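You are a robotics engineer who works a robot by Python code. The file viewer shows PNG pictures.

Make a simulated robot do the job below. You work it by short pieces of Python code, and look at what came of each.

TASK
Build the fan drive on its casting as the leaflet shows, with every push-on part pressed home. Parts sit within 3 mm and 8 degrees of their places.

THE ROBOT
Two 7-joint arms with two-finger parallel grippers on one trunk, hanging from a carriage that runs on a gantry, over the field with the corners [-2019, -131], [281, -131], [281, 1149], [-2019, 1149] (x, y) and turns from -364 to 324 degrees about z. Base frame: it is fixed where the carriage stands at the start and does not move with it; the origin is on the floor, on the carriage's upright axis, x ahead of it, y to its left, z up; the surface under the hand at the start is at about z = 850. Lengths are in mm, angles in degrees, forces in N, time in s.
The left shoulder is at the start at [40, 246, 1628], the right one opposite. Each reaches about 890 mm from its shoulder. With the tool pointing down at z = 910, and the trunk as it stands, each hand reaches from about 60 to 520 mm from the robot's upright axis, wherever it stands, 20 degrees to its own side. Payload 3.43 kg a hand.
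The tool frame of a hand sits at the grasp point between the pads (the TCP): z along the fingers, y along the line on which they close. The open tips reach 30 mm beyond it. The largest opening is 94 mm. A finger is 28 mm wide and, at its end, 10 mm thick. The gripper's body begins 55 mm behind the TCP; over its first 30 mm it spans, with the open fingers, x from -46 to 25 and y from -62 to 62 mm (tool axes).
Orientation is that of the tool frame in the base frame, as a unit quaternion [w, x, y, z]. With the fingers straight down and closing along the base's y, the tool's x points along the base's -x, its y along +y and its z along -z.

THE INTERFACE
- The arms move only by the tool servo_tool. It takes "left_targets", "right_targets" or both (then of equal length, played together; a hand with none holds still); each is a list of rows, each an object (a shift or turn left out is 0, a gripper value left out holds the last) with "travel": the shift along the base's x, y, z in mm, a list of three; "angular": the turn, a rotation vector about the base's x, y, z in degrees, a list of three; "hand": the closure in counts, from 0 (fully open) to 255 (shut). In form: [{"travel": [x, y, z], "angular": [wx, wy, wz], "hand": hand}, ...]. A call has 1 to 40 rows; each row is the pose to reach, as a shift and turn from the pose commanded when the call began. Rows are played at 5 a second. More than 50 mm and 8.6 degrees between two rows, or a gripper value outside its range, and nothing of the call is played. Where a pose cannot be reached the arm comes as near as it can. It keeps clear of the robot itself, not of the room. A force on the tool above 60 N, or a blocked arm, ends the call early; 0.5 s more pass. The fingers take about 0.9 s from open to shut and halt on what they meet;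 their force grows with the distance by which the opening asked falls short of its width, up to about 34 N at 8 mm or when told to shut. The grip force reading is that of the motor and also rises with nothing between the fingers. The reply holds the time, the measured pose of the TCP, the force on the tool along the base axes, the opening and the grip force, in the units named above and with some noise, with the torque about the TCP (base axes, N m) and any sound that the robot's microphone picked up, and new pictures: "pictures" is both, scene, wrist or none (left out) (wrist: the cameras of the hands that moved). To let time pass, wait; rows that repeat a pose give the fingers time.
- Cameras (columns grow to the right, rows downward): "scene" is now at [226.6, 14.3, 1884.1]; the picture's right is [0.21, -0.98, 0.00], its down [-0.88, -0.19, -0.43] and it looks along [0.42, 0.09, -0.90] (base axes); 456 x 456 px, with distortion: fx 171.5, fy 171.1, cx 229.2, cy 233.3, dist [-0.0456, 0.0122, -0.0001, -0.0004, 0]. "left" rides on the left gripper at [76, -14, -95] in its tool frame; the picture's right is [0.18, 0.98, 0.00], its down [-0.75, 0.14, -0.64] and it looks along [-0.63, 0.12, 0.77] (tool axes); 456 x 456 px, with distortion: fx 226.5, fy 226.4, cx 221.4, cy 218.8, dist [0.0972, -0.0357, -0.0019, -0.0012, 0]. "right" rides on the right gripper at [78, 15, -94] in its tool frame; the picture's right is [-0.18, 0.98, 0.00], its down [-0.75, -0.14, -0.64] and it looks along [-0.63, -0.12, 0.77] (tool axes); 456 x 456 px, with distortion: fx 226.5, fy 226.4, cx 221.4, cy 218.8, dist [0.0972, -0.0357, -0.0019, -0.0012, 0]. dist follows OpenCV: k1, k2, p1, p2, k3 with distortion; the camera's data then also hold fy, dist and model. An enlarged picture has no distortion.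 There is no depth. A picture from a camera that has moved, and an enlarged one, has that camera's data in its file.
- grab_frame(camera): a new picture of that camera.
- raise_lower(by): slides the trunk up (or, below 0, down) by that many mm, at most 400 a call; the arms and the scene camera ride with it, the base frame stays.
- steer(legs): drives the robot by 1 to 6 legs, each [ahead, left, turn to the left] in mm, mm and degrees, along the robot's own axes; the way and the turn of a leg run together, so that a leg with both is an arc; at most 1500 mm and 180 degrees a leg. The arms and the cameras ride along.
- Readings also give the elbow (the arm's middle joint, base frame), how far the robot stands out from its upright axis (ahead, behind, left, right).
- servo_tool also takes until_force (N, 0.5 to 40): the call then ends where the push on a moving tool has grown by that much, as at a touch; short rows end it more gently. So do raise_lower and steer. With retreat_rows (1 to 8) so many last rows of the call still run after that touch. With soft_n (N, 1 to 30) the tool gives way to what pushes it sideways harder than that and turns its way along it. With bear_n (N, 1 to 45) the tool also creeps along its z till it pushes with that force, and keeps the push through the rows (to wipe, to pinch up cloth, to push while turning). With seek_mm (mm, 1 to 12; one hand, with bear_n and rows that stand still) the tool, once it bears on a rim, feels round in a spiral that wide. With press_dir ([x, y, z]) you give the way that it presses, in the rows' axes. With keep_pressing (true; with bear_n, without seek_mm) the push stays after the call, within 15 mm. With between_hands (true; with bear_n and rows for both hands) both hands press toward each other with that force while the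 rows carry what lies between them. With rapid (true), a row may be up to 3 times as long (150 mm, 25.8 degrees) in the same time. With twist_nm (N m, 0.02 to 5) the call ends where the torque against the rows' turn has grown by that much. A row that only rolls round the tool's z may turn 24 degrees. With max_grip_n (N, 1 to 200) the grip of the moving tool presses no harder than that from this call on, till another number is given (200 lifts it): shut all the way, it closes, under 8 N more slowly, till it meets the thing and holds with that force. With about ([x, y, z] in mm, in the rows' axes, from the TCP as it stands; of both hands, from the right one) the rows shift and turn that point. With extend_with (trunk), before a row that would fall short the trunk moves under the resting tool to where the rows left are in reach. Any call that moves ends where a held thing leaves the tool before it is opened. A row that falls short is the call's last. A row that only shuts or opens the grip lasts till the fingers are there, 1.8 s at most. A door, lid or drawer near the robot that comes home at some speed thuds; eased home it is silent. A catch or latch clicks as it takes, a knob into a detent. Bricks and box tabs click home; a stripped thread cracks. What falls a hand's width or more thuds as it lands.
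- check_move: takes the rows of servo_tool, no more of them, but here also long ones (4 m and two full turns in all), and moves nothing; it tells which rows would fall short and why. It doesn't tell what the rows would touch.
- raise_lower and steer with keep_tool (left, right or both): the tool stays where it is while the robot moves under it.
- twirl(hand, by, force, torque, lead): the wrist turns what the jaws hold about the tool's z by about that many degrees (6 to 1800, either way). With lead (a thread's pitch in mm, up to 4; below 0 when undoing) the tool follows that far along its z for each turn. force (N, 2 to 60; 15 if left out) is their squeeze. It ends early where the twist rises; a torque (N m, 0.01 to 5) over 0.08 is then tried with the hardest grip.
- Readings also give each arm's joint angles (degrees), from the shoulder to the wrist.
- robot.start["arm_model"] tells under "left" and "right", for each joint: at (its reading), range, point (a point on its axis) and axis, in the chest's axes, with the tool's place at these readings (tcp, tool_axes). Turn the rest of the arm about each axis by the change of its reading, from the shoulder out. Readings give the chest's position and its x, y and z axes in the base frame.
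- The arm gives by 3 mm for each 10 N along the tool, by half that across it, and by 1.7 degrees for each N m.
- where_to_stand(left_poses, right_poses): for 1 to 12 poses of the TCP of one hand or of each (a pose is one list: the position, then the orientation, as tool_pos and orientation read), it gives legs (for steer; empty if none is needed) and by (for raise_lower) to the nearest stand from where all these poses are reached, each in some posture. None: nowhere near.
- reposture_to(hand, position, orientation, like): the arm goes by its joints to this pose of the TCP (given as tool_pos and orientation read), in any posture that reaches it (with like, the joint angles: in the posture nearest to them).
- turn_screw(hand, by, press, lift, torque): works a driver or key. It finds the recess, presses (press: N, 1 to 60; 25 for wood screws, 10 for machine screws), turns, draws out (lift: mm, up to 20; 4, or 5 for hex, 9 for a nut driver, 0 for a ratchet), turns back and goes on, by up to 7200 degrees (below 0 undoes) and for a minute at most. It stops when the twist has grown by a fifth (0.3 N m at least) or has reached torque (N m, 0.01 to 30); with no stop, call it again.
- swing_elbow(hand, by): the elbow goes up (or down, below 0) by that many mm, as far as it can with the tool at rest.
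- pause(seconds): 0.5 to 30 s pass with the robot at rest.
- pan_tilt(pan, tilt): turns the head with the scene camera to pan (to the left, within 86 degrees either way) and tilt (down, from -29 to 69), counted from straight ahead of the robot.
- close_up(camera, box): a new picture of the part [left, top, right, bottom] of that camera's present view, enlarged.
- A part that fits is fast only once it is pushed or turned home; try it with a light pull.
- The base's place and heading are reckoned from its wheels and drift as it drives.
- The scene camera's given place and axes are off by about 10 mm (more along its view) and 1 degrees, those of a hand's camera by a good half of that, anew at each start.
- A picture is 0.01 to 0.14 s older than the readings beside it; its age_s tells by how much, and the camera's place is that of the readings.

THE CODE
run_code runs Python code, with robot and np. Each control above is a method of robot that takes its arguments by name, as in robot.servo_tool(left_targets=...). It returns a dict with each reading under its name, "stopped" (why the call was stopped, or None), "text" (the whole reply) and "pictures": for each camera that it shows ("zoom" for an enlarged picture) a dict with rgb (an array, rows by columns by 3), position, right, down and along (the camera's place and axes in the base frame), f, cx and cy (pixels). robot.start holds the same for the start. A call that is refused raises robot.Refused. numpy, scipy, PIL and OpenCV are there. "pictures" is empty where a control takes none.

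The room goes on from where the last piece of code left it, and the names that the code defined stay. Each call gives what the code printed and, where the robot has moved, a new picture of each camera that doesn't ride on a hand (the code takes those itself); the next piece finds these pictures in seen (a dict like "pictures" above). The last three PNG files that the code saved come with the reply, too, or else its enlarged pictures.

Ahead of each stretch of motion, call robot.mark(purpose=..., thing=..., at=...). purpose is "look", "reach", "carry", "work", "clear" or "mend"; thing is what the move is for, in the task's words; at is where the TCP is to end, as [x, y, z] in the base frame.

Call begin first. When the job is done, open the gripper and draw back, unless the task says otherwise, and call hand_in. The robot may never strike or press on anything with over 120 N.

Request:
begin()

```text
The code runs in /workdir/runs/start0.
time_s: 0.0
left_tool_pos: [431.1, 170.7, 1089.5]
left_orientation: [0.0, 0.0, 1.0, 0.0]
left_ft_force: [0.0, 1.2, 0.9]
left_torque: [-0.02, 0.0, -0.01]
left_width: 94.2
left_grip_force: 0.1
left_joint angles: [0.6, -0.2, -10.5, 92.8, -1.5, -93.5, 12.0]
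left_elbow: [72.9, 238.2, 1291.3]
right_tool_pos: [474.9, -257.5, 1143.9]
right_orientation: [0.001, 0.0, 1.0, 0.0]
right_ft_force: [-0.1, -0.7, -0.2]
right_torque: [0.02, 0.0, 0.01]
right_width: 93.9
right_grip_force: 0.0
right_joint angles: [7.4, 0.2, 1.4, 93.4, 0.1, -100.8, -1.5]
right_elbow: [113.1, -249.0, 1295.7]
trunk travel left (down, up): [-781.0, 0.0]
robot x, y, heading: [-1.0, -1.2, 0.0]
stands out: [521.0, 94.0, 304.0, 319.0]
chest position: [0.1, -1.2, 1629.5]
chest axes: [[1.0, 0.0, 0.0], [0.0, 1.0, 0.0], [0.0, 0.0, 1.0]]
head pan, tilt: [12.2, 64.3]
at 0 s; pictures: scene
```

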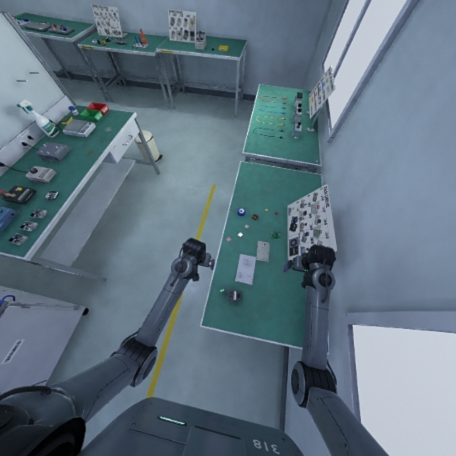

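```python
print(robot.start.keys())
print(robot.start['text'])
print(robot.start['arm_model'])
from PIL import Image
def save(p,name,scale=1):
    im=Image.fromarray(p['rgb'])
    if scale!=1: im=im.resize((int(im.width*scale),int(im.height*scale)),Image.LANCZOS)
    im.save(name)
r=robot.close_up(camera='scene',box=[200,180,340,320])
p=r['pictures']['zoom'];print({k:v for k,v in p.items() if k!='rgb'},p['rgb'].shape)
save(p,'a.png',2)
```

```text
dict_keys(['stopped', 'text', 'time_s', 'left_tool_pos', 'left_orientation', 'left_ft_force', 'left_torque', 'left_width', 'left_grip_force', 'left_joint angles', 'left_elbow', 'right_tool_pos', 'right_orientation', 'right_ft_force', 'right_torque', 'right_width', 'right_grip_force', 'right_joint angles', 'right_elbow', 'trunk travel left (down, up)', 'robot x, y, heading', 'stands out', 'chest position', 'chest axes', 'head pan, tilt', 'pictures', 'arm_model'])
time_s: 0.0
left_tool_pos: [431.1, 170.7, 1089.5]
left_orientation: [0.0, 0.0, 1.0, 0.0]
left_ft_force: [0.0, 1.2, 0.9]
left_torque: [-0.02, 0.0, -0.01]
left_width: 94.2
left_grip_force: 0.1
left_joint angles: [0.6, -0.2, -10.5, 92.8, -1.5, -93.5, 12.0]
left_elbow: [72.9, 238.2, 1291.3]
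right_tool_pos: [474.9, -257.5, 1143.9]
right_orientation: [0.001, 0.0, 1.0, 0.0]
right_ft_force: [-0.1, -0.7, -0.2]
right_torque: [0.02, 0.0, 0.01]
right_width: 93.9
right_grip_force: 0.0
right_joint angles: [7.4, 0.2, 1.4, 93.4, 0.1, -100.8, -1.5]
right_elbow: [113.1, -249.0, 1295.7]
trunk travel left (down, up): [-781.0, 0.0]
robot x, y, heading: [-1.0, -1.2, 0.0]
stands out: [521.0, 94.0, 304.0, 319.0]
chest position: [0.1, -1.2, 1629.5]
chest axes: [[1.0, 0.0, 0.0], [0.0, 1.0, 0.0], [0.0, 0.0, 1.0]]
head pan, tilt: [12.2, 64.3]
{'left': {'at': [0.63, -0.21, -10.46, 92.84, -1.55, -93.5, 12.01], 'range': [[-66.0, 170.0], [-23.0, 147.0], [-147.0, 147.0], [2.0, 144.0], [-84.0, 84.0], [-115.0, 115.0], [-172.0, 172.0]], 'point': [[40.0, 173.2, 0.0], [40.0, 246.2, 0.0], [41.1, 245.8, -101.6], [74.5, 239.2, -338.4], [354.2, 187.6, -352.3], [430.5, 171.3, -347.6], [430.5, 171.3, -402.6]], 'axis': [[0.0, -1.0, 0.0], [0.9999, 0.0, 0.011], [-0.011, 0.0037, 0.9999], [-0.1817, -0.9834, 0.0017], [-0.0597, 0.0127, 0.9981], [-0.2081, -0.9781, 0.0], [0.0, 0.0, 1.0]], 'slides': [False, False, False, False, False, False, False], 'tcp': [430.5, 171.3, -537.6], 'tool_axes': [[-1.0, 0.0001, 0.0], [0.0001, 1.0, 0.0], [0.0, 0.0, -1.0]]}, 'right': {'at': [7.38, 0.19, 1.39, 93.45, 0.06, -100.84, -1.46], 'range': [[-66.0, 170.0], [-23.0, 147.0], [-147.0, 147.0], [2.0, 144.0], [-84.0, 84.0], [-115.0, 115.0], [-172.0, 172.0]], 'point': [[40.0, -173.2, 0.0], [40.0, -246.2, 0.0], [53.1, -246.5, -100.8], [114.5, -248.1, -331.9], [398.3, -255.0, -309.5], [475.1, -257.0, -294.8], [475.1, -257.0, -349.8]], 'axis': [[0.0, -1.0, 0.0], [-0.9917, 0.0, -0.1285], [0.1285, -0.0034, -0.9917], [-0.0245, -0.9997, 0.0002], [0.1879, -0.0048, -0.9822], [-0.0256, -0.9997, 0.0], [0.0, 0.0, -1.0]], 'slides': [False,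 False, False, False, False, False, False], 'tcp': [475.1, -257.0, -484.8], 'tool_axes': [[-1.0, 0.0, 0.0], [0.0, 1.0, 0.0], [0.0, 0.0, -1.0]]}}
{'position': array([ 226.6,   14.3, 1884.1]), 'right': array([ 0.2106, -0.9776,  0.    ]), 'down': array([-0.881 , -0.1898, -0.4334]), 'along': array([ 0.4237,  0.0913, -0.9012]), 'f': 543.7, 'cx': 94.2, 'cy': 172.8, 'age_s': 0.05} (456, 456, 3)
at 0 s; pictures: a.png
```

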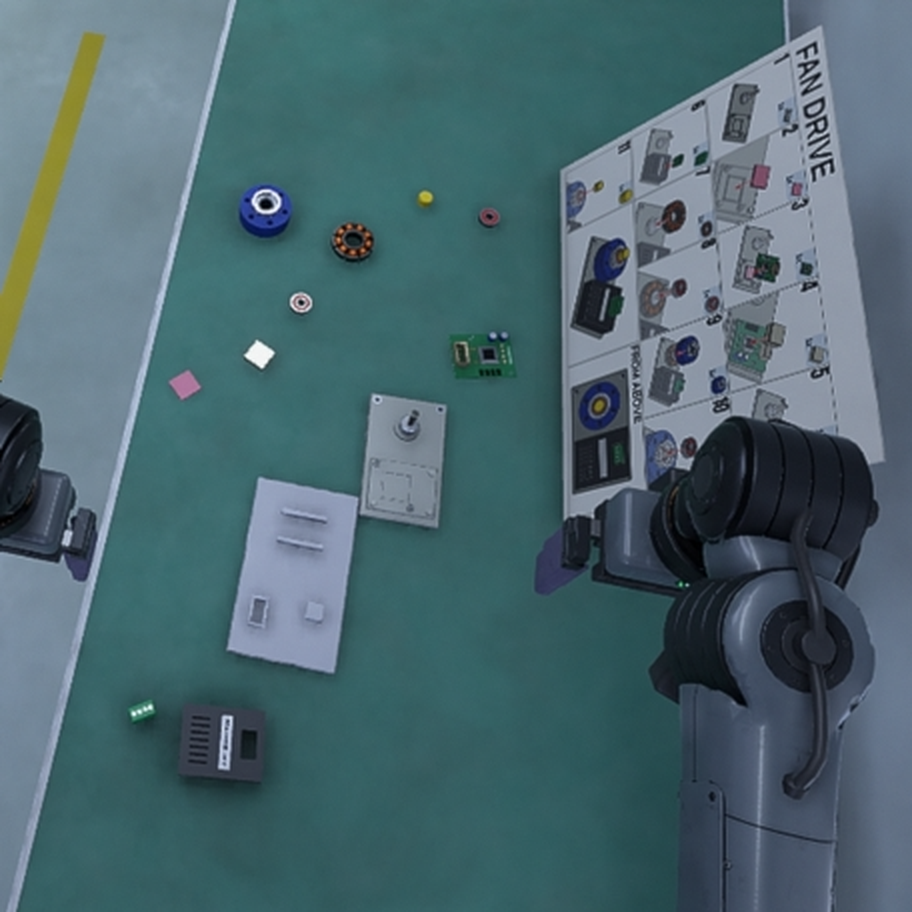

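```python
r=robot.close_up(camera='scene',box=[272,182,348,258])
p=r['pictures']['zoom']
im=Image.fromarray(p['rgb']).rotate(90).resize((1100,1100),Image.LANCZOS);im.save('a.png')
for c in ['left','right']:
    r=robot.grab_frame(camera=c)
    p=r['pictures'][c];print({k:v for k,v in p.items() if k!='rgb'})
    save(p,c+'.png',2)
```

```text
{'position': array([ 354.5,  157.1, 1185.4]), 'right': array([-0.1849,  0.9827, -0.0014]), 'down': array([0.7539, 0.1428, 0.6412]), 'along': array([ 0.6304,  0.1175, -0.7673]), 'f': 226.5, 'cx': 221.4, 'cy': 218.8, 'fy': 226.4, 'dist': array([ 0.0972, -0.0357, -0.0019, -0.0012,  0.    ]), 'model': 'radial', 'age_s': 0.026}
{'position': array([ 396.9, -243.3, 1237.2]), 'right': array([ 1.842e-01,  9.829e-01, -2.000e-04]), 'down': array([ 0.7549, -0.1414,  0.6405]), 'along': array([ 0.6295, -0.1181, -0.768 ]), 'f': 226.5, 'cx': 221.4, 'cy': 218.8, 'fy': 226.4, 'dist': array([ 0.0972, -0.0357, -0.0019, -0.0012,  0.    ]), 'model': 'radial', 'age_s': 0.04}
at 0 s; pictures: a.png, left.png, right.png
```

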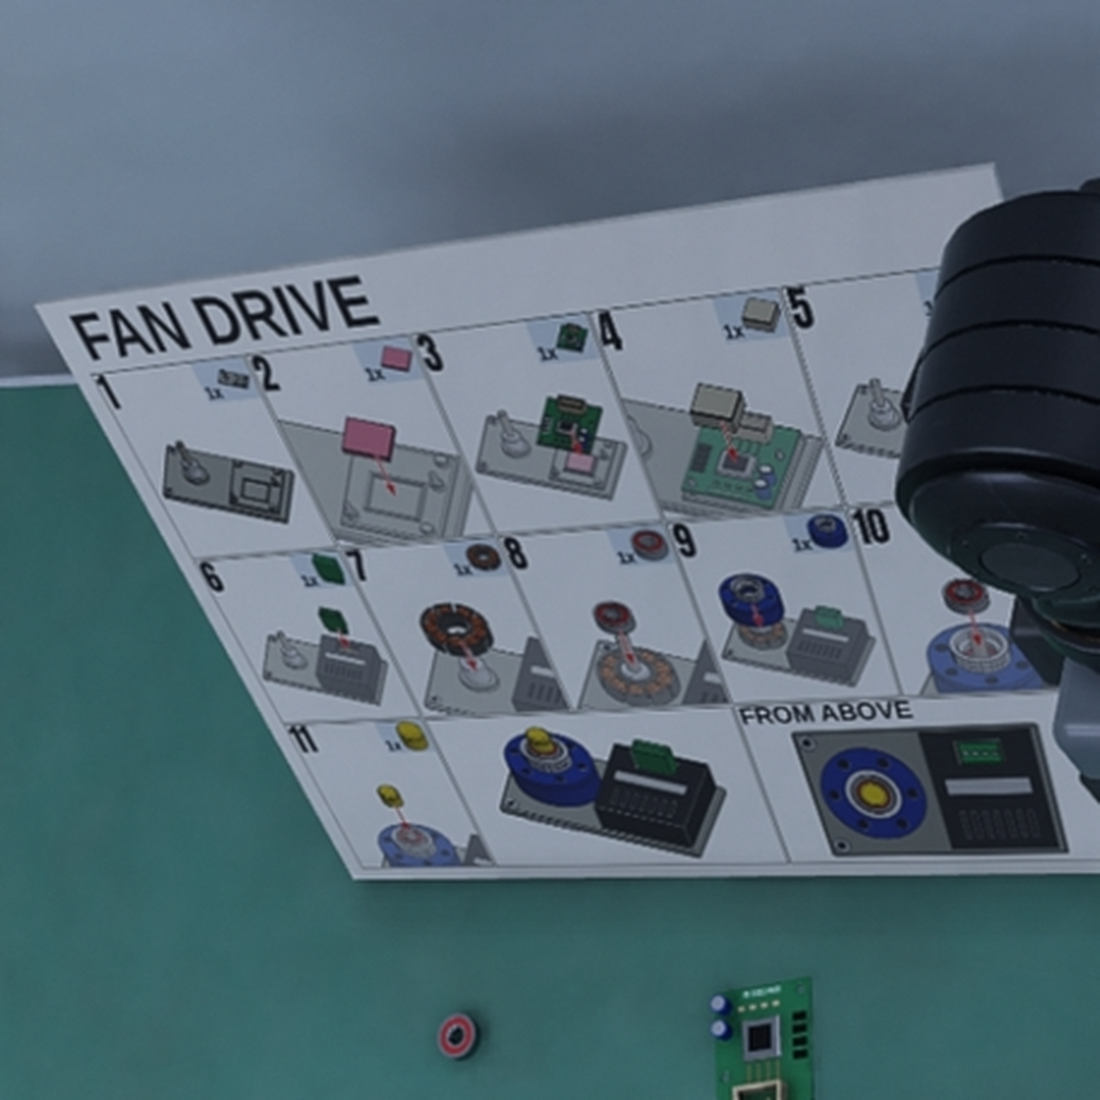

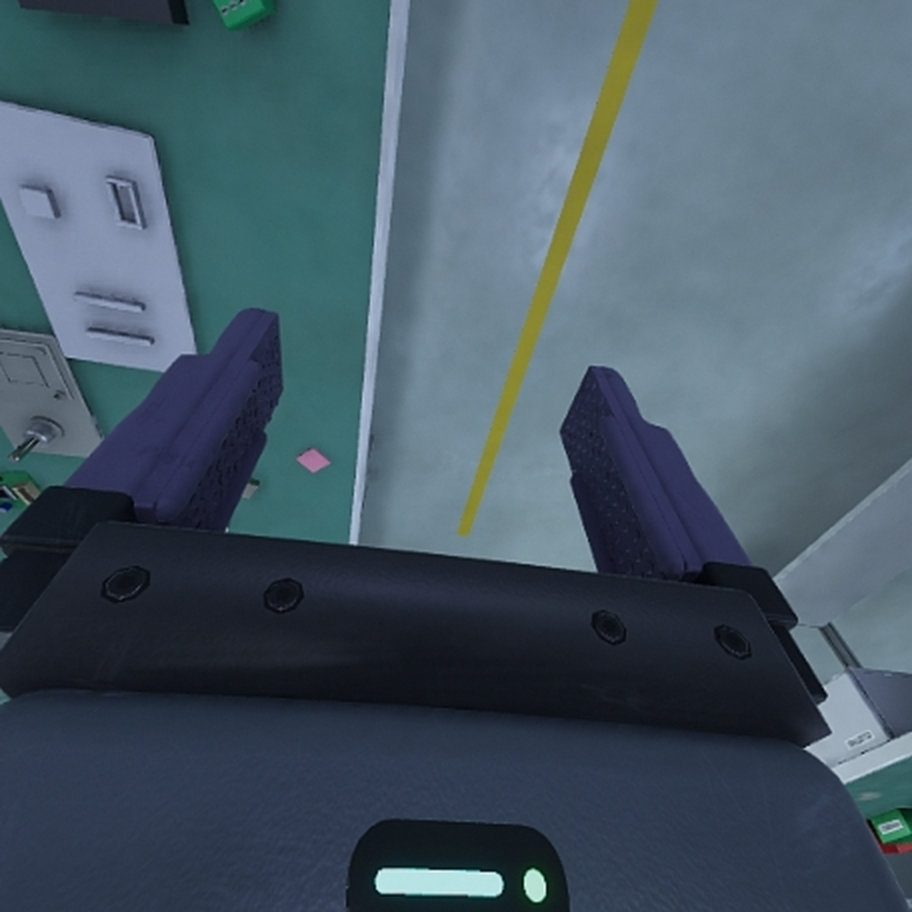

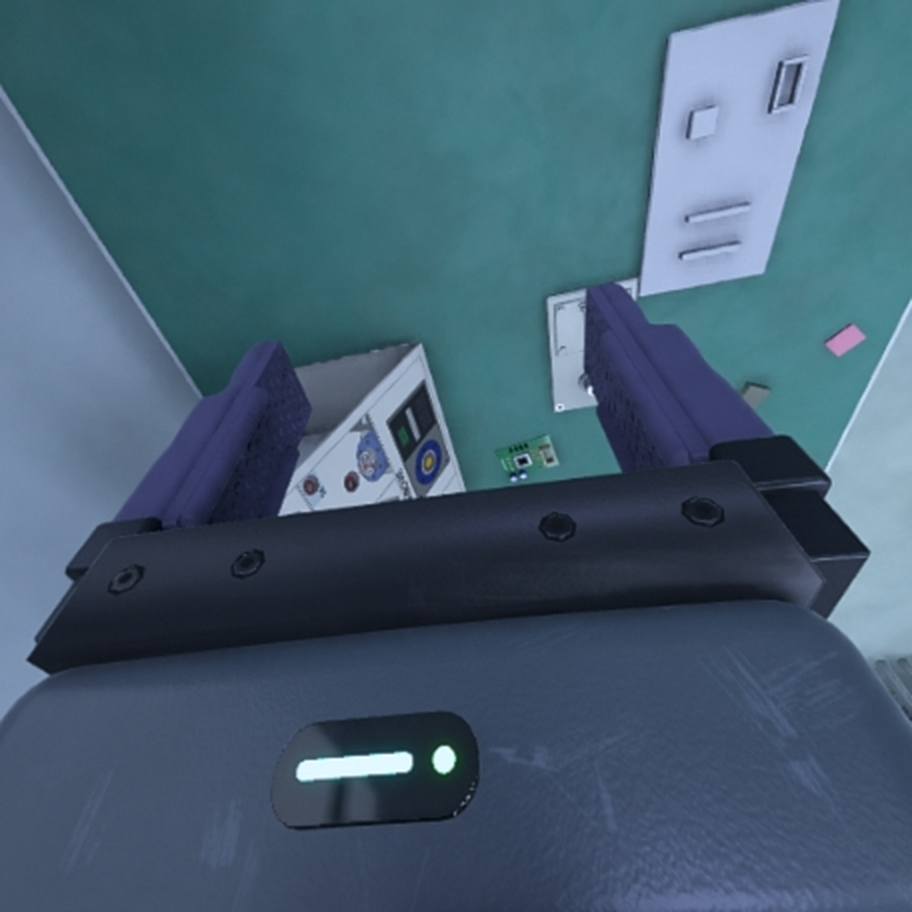

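```python
import cv2
from PIL import ImageDraw
from scipy.spatial.transform import Rotation as Rot
def ray(p,u,v):
    if 'dist' in p and p['dist'] is not None:
        K=np.array([[p['f'],0,p['cx']],[0,p.get('fy',p['f']),p['cy']],[0,0,1]])
        x,y=cv2.undistortPoints(np.array([[[u,v]]],float),K,np.array(p['dist'],float))[0,0]
    else:
        x,y=(u-p['cx'])/p['f'],(v-p['cy'])/p['f']
    d=x*np.array(p['right'])+y*np.array(p['down'])+np.array(p['along'])
    return np.array(p['position'],float),d/np.linalg.norm(d)
def unp(p,u,v,z):
    o,d=ray(p,u,v);return o+d*(z-o[2])/d[2]
def proj(p,P):
    P=np.atleast_2d(np.array(P,float))-p['position']
    zc=P@p['along'];x=P@p['right']/zc;y=P@p['down']/zc
    if 'dist' in p and p['dist'] is not None:
        k1,k2,p1,p2,k3=p['dist'];r2=x*x+y*y;rad=1+k1*r2+k2*r2*r2+k3*r2**3
        x,y=x*rad+2*p1*x*y+p2*(r2+2*x*x),y*rad+p1*(r2+2*y*y)+2*p2*x*y
    return np.stack([x*p['f']+p['cx'],y*p.get('fy',p['f'])+p['cy']],-1)
def zoom(cam,box):
    return robot.close_up(camera=cam,box=[float(b) for b in box])['pictures']['zoom']
def zoomat(cam,P,size=76,full=None):
    if full is None: full=robot.grab_frame(camera=cam)['pictures'][cam]
    u,v=proj(full,P)[0]
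    u=np.clip(u,size/2,456-size/2);v=np.clip(v,size/2,456-size/2)
    return zoom(cam,[round(u-size/2),round(v-size/2),round(u-size/2)+size,round(v-size/2)+size])
def ortho(p,c,z,half,n=900,grid=None):
    # picture: up=+x, left=+y
    s=np.linspace(half,-half,n)
    X,Y=np.meshgrid(c[0]+s,c[1]+s,indexing='ij')
    uv=proj(p,np.stack([X.ravel(),Y.ravel(),np.full(X.size,z)],-1)).reshape(n,n,2).astype(np.float32)
    im=cv2.remap(p['rgb'],uv[...,0],uv[...,1],cv2.INTER_CUBIC)
    im=Image.fromarray(im)
    if grid:
        d=ImageDraw.Draw(im,'RGBA')
        for x in np.arange(np.ceil((c[0]-half)/grid)*grid,c[0]+half,grid):
            v=(c[0]+half-x)/(2*half)*(n-1);d.line([(0,v),(n,v)],fill=(255,255,0,70));d.text((2,v),'%g'%x,fill=(255,255,0,255))
        for y in np.arange(np.ceil((c[1]-half)/grid)*grid,c[1]+half,grid):
            u=(c[1]+half-y)/(2*half)*(n-1);d.line([(u,0),(u,n)],fill=(255,255,0,70));d.text((u+2,2),'%g'%y,fill=(255,255,0,255))
    return im
S0=robot.grab_frame(camera='scene')['pictures']['scene']
zA=zoom('scene',[218,195,294,271]);zB=zoom('scene',[208,240,284,316])
save(zA,'a.png',2.4);save(zB,'b.png',2.4)
zall=zoom('scene',[205,190,325,310])
ortho(zall,[620,-80],850,400,1000,50).save('c.png')
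```

```text
at 0 s; pictures: a.png, b.png, c.png
```

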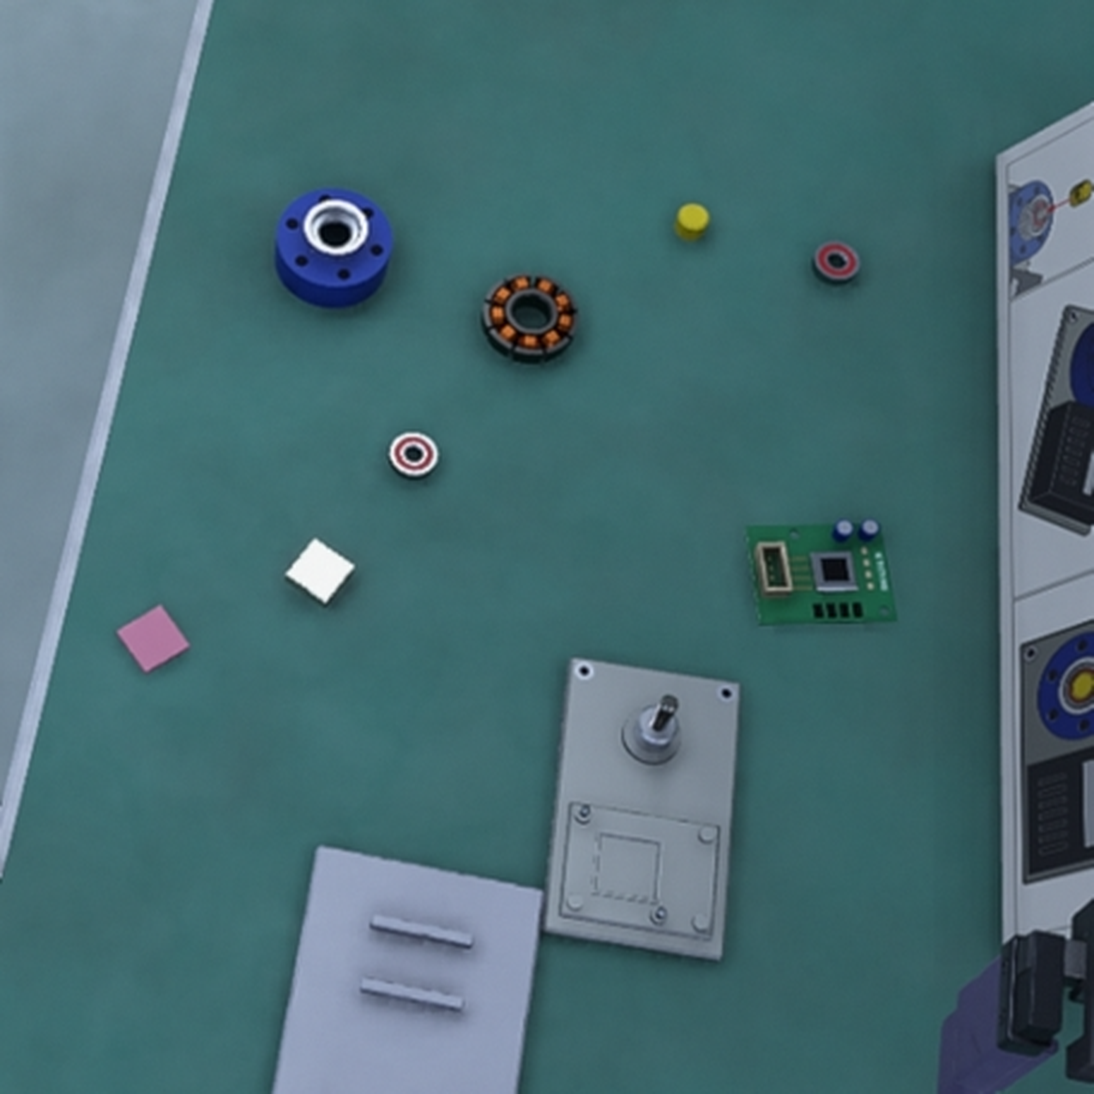

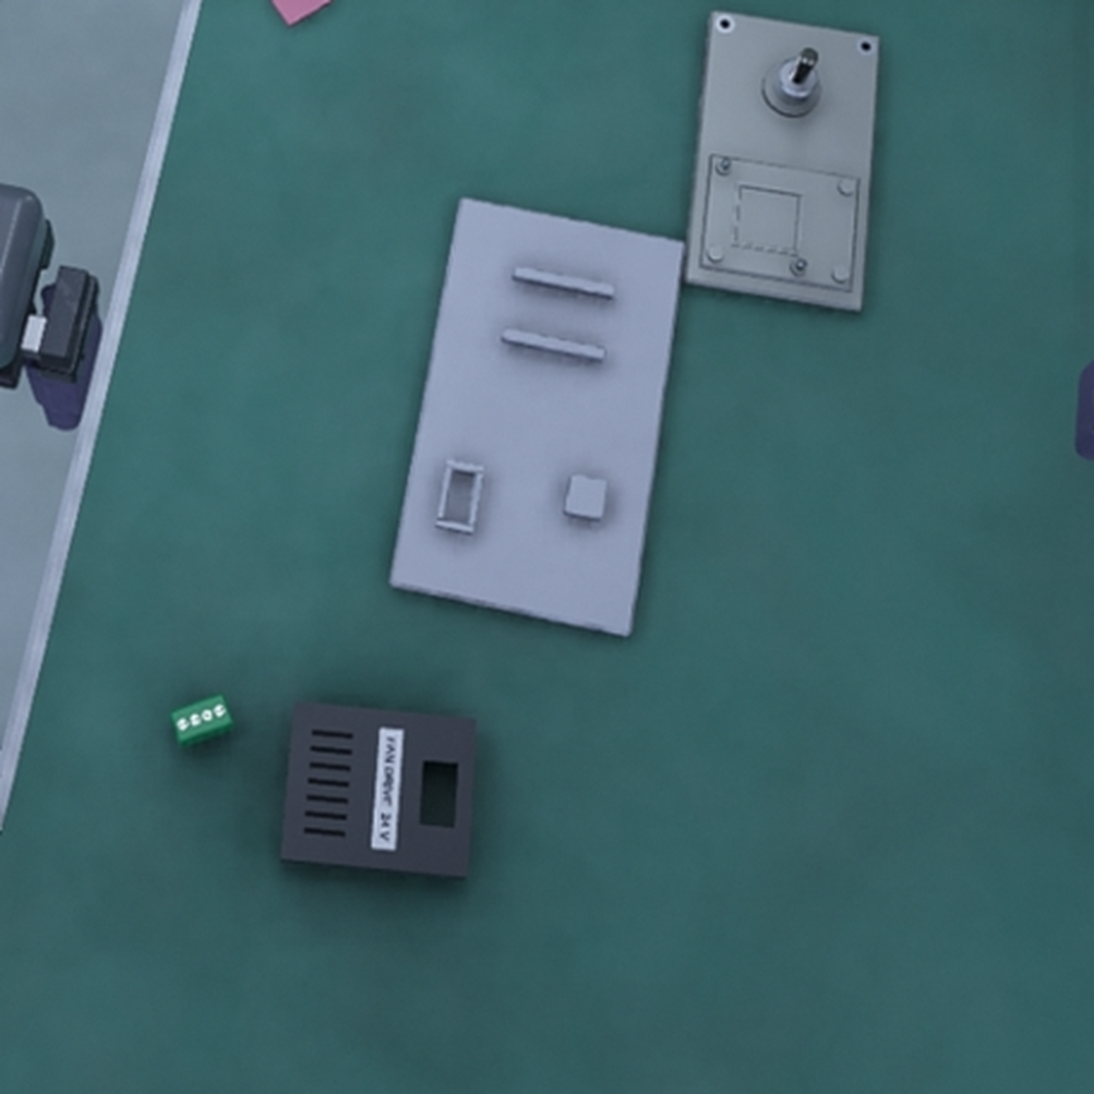

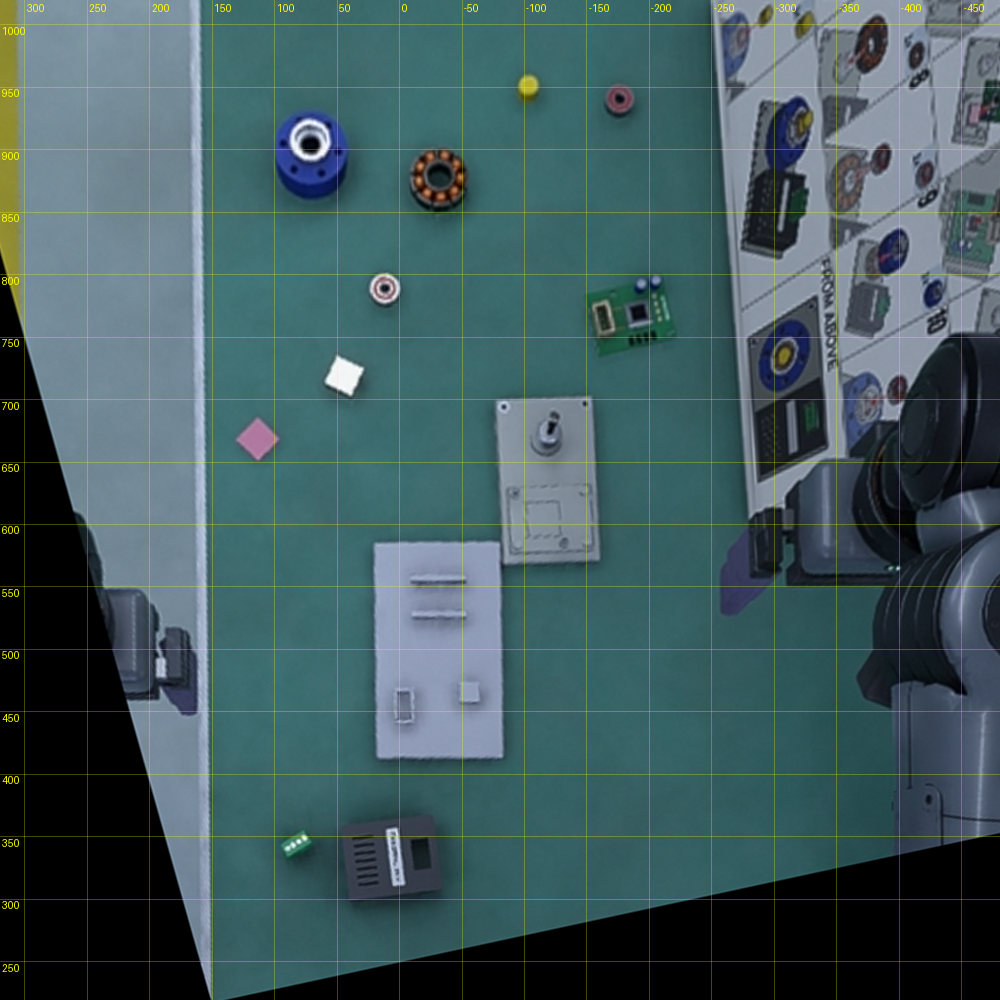

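```python
def Rdown(yaw):
    return Rot.from_euler('z',yaw,degrees=True)*Rot.from_quat([0,1,0,0])
def q_of(R):
    x,y,z,w=R.as_quat();return [float(w),float(x),float(y),float(z)]
def R_of(q): return Rot.from_quat([q[1],q[2],q[3],q[0]])
def pose(x,y,z,yaw): return [x,y,z]+q_of(Rdown(yaw))
A=[pose(668,113,882,45),pose(605,-115,890,3),pose(765,-185,882,100),pose(605,-115,900,-87),pose(718,44,882,-25),pose(335,5,890,8),pose(343,82,885,30),pose(605,-115,990,3)]
B=[pose(873,-31,882,0),pose(788,12,882,0),pose(940,-175,882,0),pose(890,70,885,0),pose(950,-103,882,0),pose(668,-118,900,0),pose(668,-118,990,0)]
for n,P in [('A',A),('B',B),('AB',A[:7]+B[1:6])]:
    for h in ['left','right']:
        print(n,h,robot.where_to_stand(**{h+'_poses':P})['text'])
for tgt in [[60,0,910],[0,0,910],[0,0,1000],[60,0,1050],[150,0,1100],[150,0,1200],[200,0,1250]]:
    d=np.array(tgt)-np.array(robot.start['right_tool_pos'])
    print(tgt,robot.check_move(right_targets=[{'travel':[0,d[1],d[2]]},{'travel':d.tolist()}])['text'])
```

```text
A left legs: [[281.1, -127.8, 0.0], [0.0, 0.0, -15.0]]
by: -200.0
A right legs: [[281.1, 225.0, 0.0]]
by: -200.0
B left legs: [[281.1, -127.8, 0.0], [0.0, 0.0, -60.0]]
by: -200.0
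B right legs: [[281.1, 225.0, 0.0], [0.0, 0.0, 15.0]]
by: -500.0
AB left legs: [[225.0, -127.8, 0.0], [0.0, 0.0, -60.0]]
by: -300.0
AB right legs: [[225.0, -127.8, 0.0], [0.0, 0.0, 60.0]]
by: -300.0
[60, 0, 910] right hand would fall short: row 1, 2 (row 1: the arm is stretched; short by 34.0 mm and 0.0 degrees; another posture of the arm reaches the last pose; with extend_with the robot looks for a place from which the rows are in reach)
[0, 0, 910] right hand would fall short: row 1, 2 (row 1: the arm is stretched; short by 34.0 mm and 0.0 degrees; another posture of the arm reaches the last pose; with extend_with the robot looks for a place from which the rows are in reach)
[0, 0, 1000] every row is in reach
[60, 0, 1050] every row is in reach
[150, 0, 1100] every row is in reach
[150, 0, 1200] every row is in reach
[200, 0, 1250] right hand would fall short: row 1, 2 (row 1: the arm would meet the robot's body; short by 12.0 mm and 0.0 degrees; another posture of the arm reaches the last pose; with extend_with the robot looks for a place from which the rows are in reach)
at 0 s; pictures: scene
```

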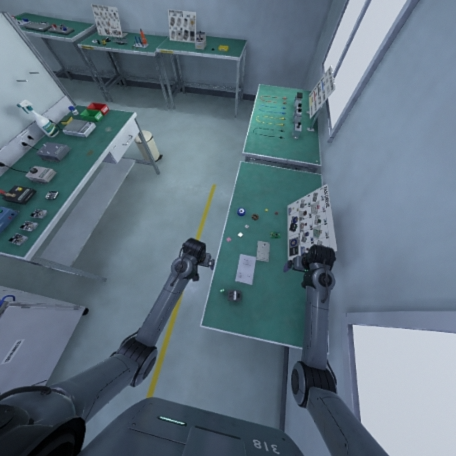

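```python
p0=np.array(robot.start['right_tool_pos'])
for x in [0,100,150]:
  for z in [1050,1100,1150,1200]:
    t=robot.check_move(right_targets=[{'travel':(np.array([300,-100,1000])-p0).tolist()},{'travel':(np.array([x,0,1000])-p0).tolist()},{'travel':(np.array([x,0,z])-p0).tolist()}])['text']
    print(x,z,t[:150])
def zoomavg(cam,box,n=6):
    ps=[zoom(cam,box) for i in range(n)]
    p=dict(ps[0]);p['rgb']=np.mean([q['rgb'] for q in ps],0).round().astype(np.uint8)
    for k in ['position','right','down','along']: p[k]=np.mean([q[k] for q in ps],0)
    return p
zl=zoomavg('scene',[272,182,348,258])
# corners in rotated picture (1100 px) -> zoom px
def back(u,v): return (456-v*456/1100, u*456/1100)
TL,TR,BL=back(36,305),back(995,165),back(354,880)
bl=unp(zl,*BL,850);br=unp(zl,*back(1095,872),850);print(bl,br)
e=(br-bl)/np.linalg.norm(br-bl)
o,d=ray(zl,*TL);t=((bl-o)@e)/(d@e);tl=o+t*d;print('TL',tl);tr=unp(zl,*TR,tl[2]);print('TR',tr)
W=np.linalg.norm(tr-tl);H=np.linalg.norm(tl-bl);print(W,H)
LEAF=(tl,tr-tl,bl-tl)
def planeview(p,O,U,V,w,h,ur=(0,1),vr=(0,1)):
    a,b=np.meshgrid(np.linspace(*ur,w),np.linspace(*vr,h))
    P=O+a.reshape(-1,1)*U+b.reshape(-1,1)*V
    uv=proj(p,P).reshape(h,w,2).astype(np.float32)
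    return Image.fromarray(cv2.remap(p['rgb'],uv[...,0],uv[...,1],cv2.INTER_CUBIC))
planeview(zl,*LEAF,1500,int(1500*H/W)).point(lambda v:min(255,int(v*1.5))).save('a.png')
for uv in [(302,347),(203,325),(242,162),(321,175)]: print(unp(S0,*uv,850))
```

```text
0 1050 every row is in reach
0 1100 every row is in reach
0 1150 every row is in reach
0 1200 every row is in reach
100 1050 every row is in reach
100 1100 every row is in reach
100 1150 every row is in reach
100 1200 every row is in reach
150 1050 every row is in reach
150 1100 every row is in reach
150 1150 every row is in reach
150 1200 every row is in reach
[1020.27964821 -250.25919834  850.        ] [ 618.77969291 -279.91532685  850.        ]
TL [1031.91319964 -407.76021465 1110.61188039]
TR [ 606.35288968 -439.15912023 1110.61188039]
426.7170827239668 304.7301459624169
[ 153.03859751 -386.68650137  850.        ]
[147.05252487 141.15771964 850.        ]
[1390.70451012  154.3554092   850.        ]
[1388.65634514 -502.84638569  850.        ]
at 0 s; pictures: scene, a.png
```

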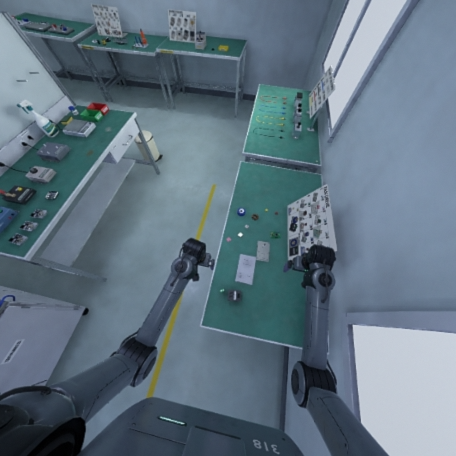

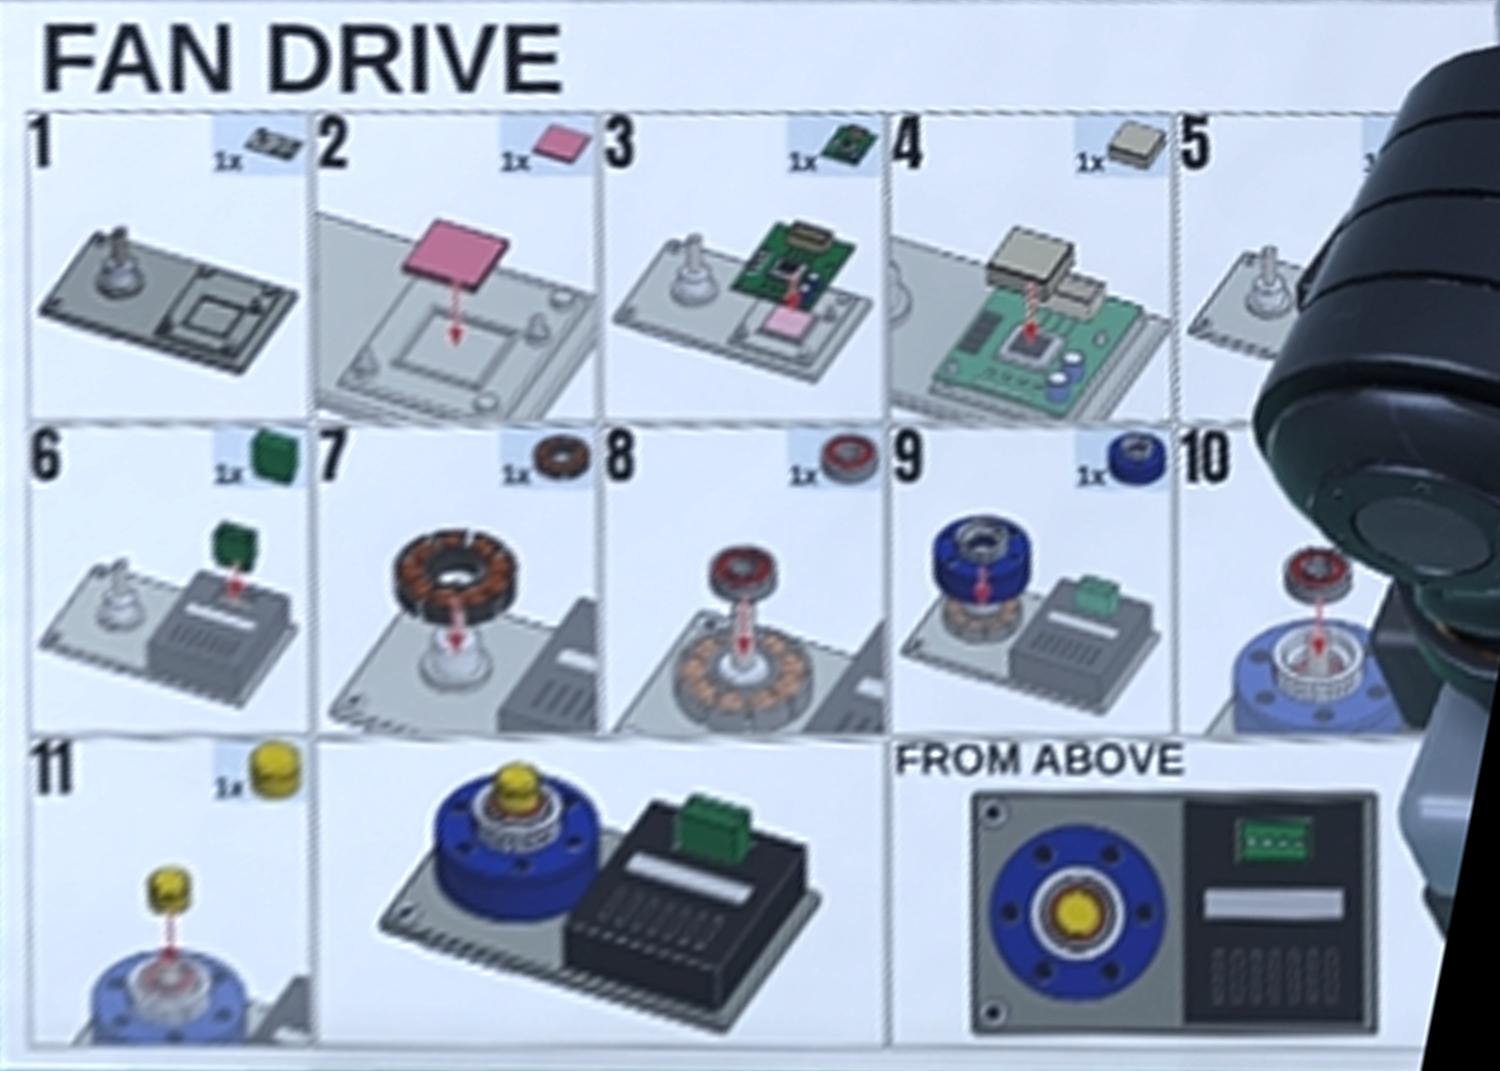

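```python
from scipy.optimize import least_squares
AM=robot.start['arm_model']
def fk(h,q,pts=False):
    m=AM[h];R=np.eye(3);t=np.zeros(3);out=[]
    for i in range(7):
        a=np.array(m['axis'][i]);a=a/np.linalg.norm(a);p=np.array(m['point'][i])
        out.append(R@p+t)
        Ri=Rot.from_rotvec(a*np.radians(q[i]-m['at'][i])).as_matrix()
        t=t+R@(p-Ri@p);R=R@Ri
    P=R@np.array(m['tcp'])+t;T=R@np.array(m['tool_axes']).T
    return (P,T,out) if pts else (P,T)
def ik(h,P,R,q0):
    lo,hi=np.array(AM[h]['range']).T
    def f(q):
        p,T=fk(h,q);return np.r_[p-P,200*Rot.from_matrix(T@R.T).as_rotvec(),0.01*(q-q0)*np.array([.3,1,1,.3,1,.3,.05])]
    s=least_squares(f,np.clip(q0,lo+1,hi-1),bounds=(lo,hi),max_nfev=60)
    return s.x,np.linalg.norm(s.fun[:6])
T=[('pad',668,113,882,45),('cast',605,-115,890,3),('castH',605,-115,980,3),('board',765,-185,882,-78),('bplace',605,-115,900,93),('cover',335,5,890,8),('coverH',335,5,970,8),('plug',343,82,885,30),('brg',940,-175,882,0),('rotor',890,70,885,0),('cap',950,-103,882,0)]
np.set_printoptions(precision=2,suppress=True,linewidth=150)
for st in [(281,0,30,250),(240,-120,45,250),(281,-60,45,200)]:
    print(st)
    Rc=Rot.from_euler('z',st[2],degrees=True).as_matrix();c=np.array([st[0],st[1],1629.5-st[3]])
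    for n,x,y,z,yaw in T:
        q,e=ik('right',Rc.T@(np.array([x,y,z])-c),Rc.T@Rdown(yaw).as_matrix(),np.array(AM['right']['at']))
        print('  ',n,q.round(),round(e,1),'elbow',(Rc@fk('right',q,True)[2][3]+c).round())
```

```text
(281, 0, 30, 250)
   pad [  -2.   -1.  -21.  102.   -7. -100.   13.] 0.0 elbow [ 447. -172. 1040.]
   cast [-37.  -2.   3. 130.   2. -93.  21.] 0.0 elbow [ 278. -272. 1090.]
   castH [ -35.   -1.    3.  144.    2. -109.   22.] 0.0 elbow [ 289. -272. 1084.]
   board [ -11.   -3.   25.  111.    9. -100.   74.] 0.0 elbow [ 405. -206. 1041.]
   bplace [-37.  -2.   3. 132.   2. -95. -69.] 0.0 elbow [ 278. -273. 1090.]
   cover [-17.  24. -65. 125. -40. -98. 129.] 0.0 elbow [ 427. -331. 1069.]
   coverH [ -28.   18.  -57.  137.  -42. -112.  120.] 0.0 elbow [ 356. -332. 1080.]
   plug [ -12.   13.  -65.  116.  -31. -100.   96.] 0.0 elbow [ 415. -264. 1048.]
   brg [ 17.   9.  25.  77.   5. -95.  -2.] 0.0 elbow [ 578. -188. 1069.]
   rotor [ 23.  -0.  -0.  72.  -0. -94.  30.] 0.0 elbow [ 577. -113. 1079.]
   cap [ 21.   7.  18.  72.   3. -94.   7.] 0.0 elbow [ 593. -165. 1078.]
(240, -120, 45, 250)
   pad [  8.  -2. -13.  90.  -4. -99.  17.] 0.0 elbow [ 481. -197. 1049.]
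   cast [-30.  -1.   2. 126.   1. -97.  40.] 0.0 elbow [ 340. -362. 1070.]
   castH [ -27.   -1.    2.  139.    1. -112.   40.] 0.0 elbow [ 353. -352. 1063.]
   board [ -10.   -3.   27.  110.   10. -100.   86.] 0.0 elbow [ 419. -284. 1041.]
   bplace [-30.  -1.   2. 128.   1. -98. -50.] 0.0 elbow [ 340. -362. 1070.]
   cover [ -14.   11.  -54.  117.  -26. -101.  117.] 0.0 elbow [ 427. -338. 1047.]
   coverH [ -18.    5.  -52.  127.  -27. -115.  113.] 0.0 elbow [ 385. -330. 1050.]
   plug [  -6.    2.  -54.  105.  -20. -101.   88.] 0.0 elbow [ 421. -267. 1040.]
   brg [ 16.  11.  32.  75.   7. -95.   5.] 0.0 elbow [ 584. -240. 1071.]
   rotor [ 30.   4.   7.  60.   1. -91.  36.] 0.0 elbow [ 601. -147. 1103.]
   cap [ 22.  11.  24.  68.   4. -93.  14.] 0.0 elbow [ 605. -212. 1085.]
(281, -60, 45, 200)
   pad [ -4.   1. -14.  96.  -4. -92.  18.] 0.0 elbow [ 486. -200. 1089.]
   cast [-42.  -5.   6. 125.   2. -83.  33.] 0.0 elbow [ 321. -327. 1156.]
   castH [-43.  -4.   4. 140.   3. -96.  33.] 0.0 elbow [ 321. -340. 1162.]
   board [-15. -11.  36. 109.  11. -91.  74.] 0.0 elbow [ 406. -217. 1098.]
   bplace [-42.  -5.   6. 126.   2. -84. -58.] 0.0 elbow [ 320. -329. 1158.]
   cover [ -8.  21. -71. 113. -26. -91. 135.] 0.0 elbow [ 525. -295. 1104.]
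   coverH [ -19.   16.  -59.  125.  -35. -105.  132.] 0.0 elbow [ 463. -318. 1109.]
   plug [ -6.  10. -65. 104. -19. -92. 100.] 0.0 elbow [ 493. -244. 1092.]
   brg [  9.   7.  39.  79.   7. -90.  -2.] 0.0 elbow [ 580. -197. 1103.]
   rotor [ 17.   3.  10.  71.   1. -89.  33.] 0.0 elbow [ 591. -132. 1116.]
   cap [ 13.   8.  31.  74.   5. -89.   9.] 0.0 elbow [ 598. -179. 1110.]
at 0 s; pictures: none, as the robot has not moved
```

```python
import time
t0=time.time()
r=robot.close_up(camera='right',box=[260,130,336,206]);print(r.keys());print(r['text']);print({k:v for k,v in r['pictures']['zoom'].items() if k!='rgb'})
for i in range(5):
    r=robot.close_up(camera='right',box=[260,130,336,206]);p=r['pictures']['zoom'];print(p['position'],p['along']*100,p['f'],p['cx'],r.get('right_tool_pos'))
print(time.time()-t0)
save(p,'a.png',2)
pl=zoomavg('left',[0,160,76,236]);save(pl,'b.png',2)
pl2=zoomavg('left',[80,0,156,76]);pl3=zoomavg('left',[110,200,186,276]);pr3=zoomavg('right',[235,200,311,276]);pr4=zoomavg('right',[365,145,441,221])
def sheet(ims,name,cols=2,size=None):
    ims=[Image.fromarray(i['rgb']) if isinstance(i,dict) else i for i in ims]
    if size: ims=[i.resize((size,size),Image.LANCZOS) for i in ims]
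    w,h=ims[0].size;rows=-(-len(ims)//cols)
    S=Image.new('RGB',(w*cols,h*rows))
    for k,i in enumerate(ims): S.paste(i,(k%cols*w,k//cols*h))
    S.save(name)
sheet([pl2,pl3,pr3,pr4],'c.png',2,600)
```

```text
dict_keys(['stopped', 'text', '6.10 times; it has an f, cx and cy of its own', 'pictures'])
6.10 times; it has an f, cx and cy of its own
{'position': array([ 396.9, -243.3, 1237.2]), 'right': array([ 0.18,  0.98, -0.  ]), 'down': array([ 0.75, -0.14,  0.64]), 'along': array([ 0.63, -0.12, -0.77]), 'f': 1381.3, 'cx': -230.6, 'cy': 531.9, 'age_s': 0.04}
[ 396.9 -243.3 1237.2] [ 62.95 -11.81 -76.8 ] 1381.3 -230.6 None
[ 396.9 -243.3 1237.2] [ 62.95 -11.81 -76.8 ] 1381.3 -230.6 None
[ 396.9 -243.3 1237.2] [ 62.95 -11.81 -76.8 ] 1381.3 -230.6 None
[ 396.9 -243.3 1237.2] [ 62.95 -11.81 -76.8 ] 1381.3 -230.6 None
[ 396.9 -243.3 1237.2] [ 62.95 -11.81 -76.8 ] 1381.3 -230.6 None
2.5900492668151855
at 0 s; pictures: a.png, b.png, c.png
```

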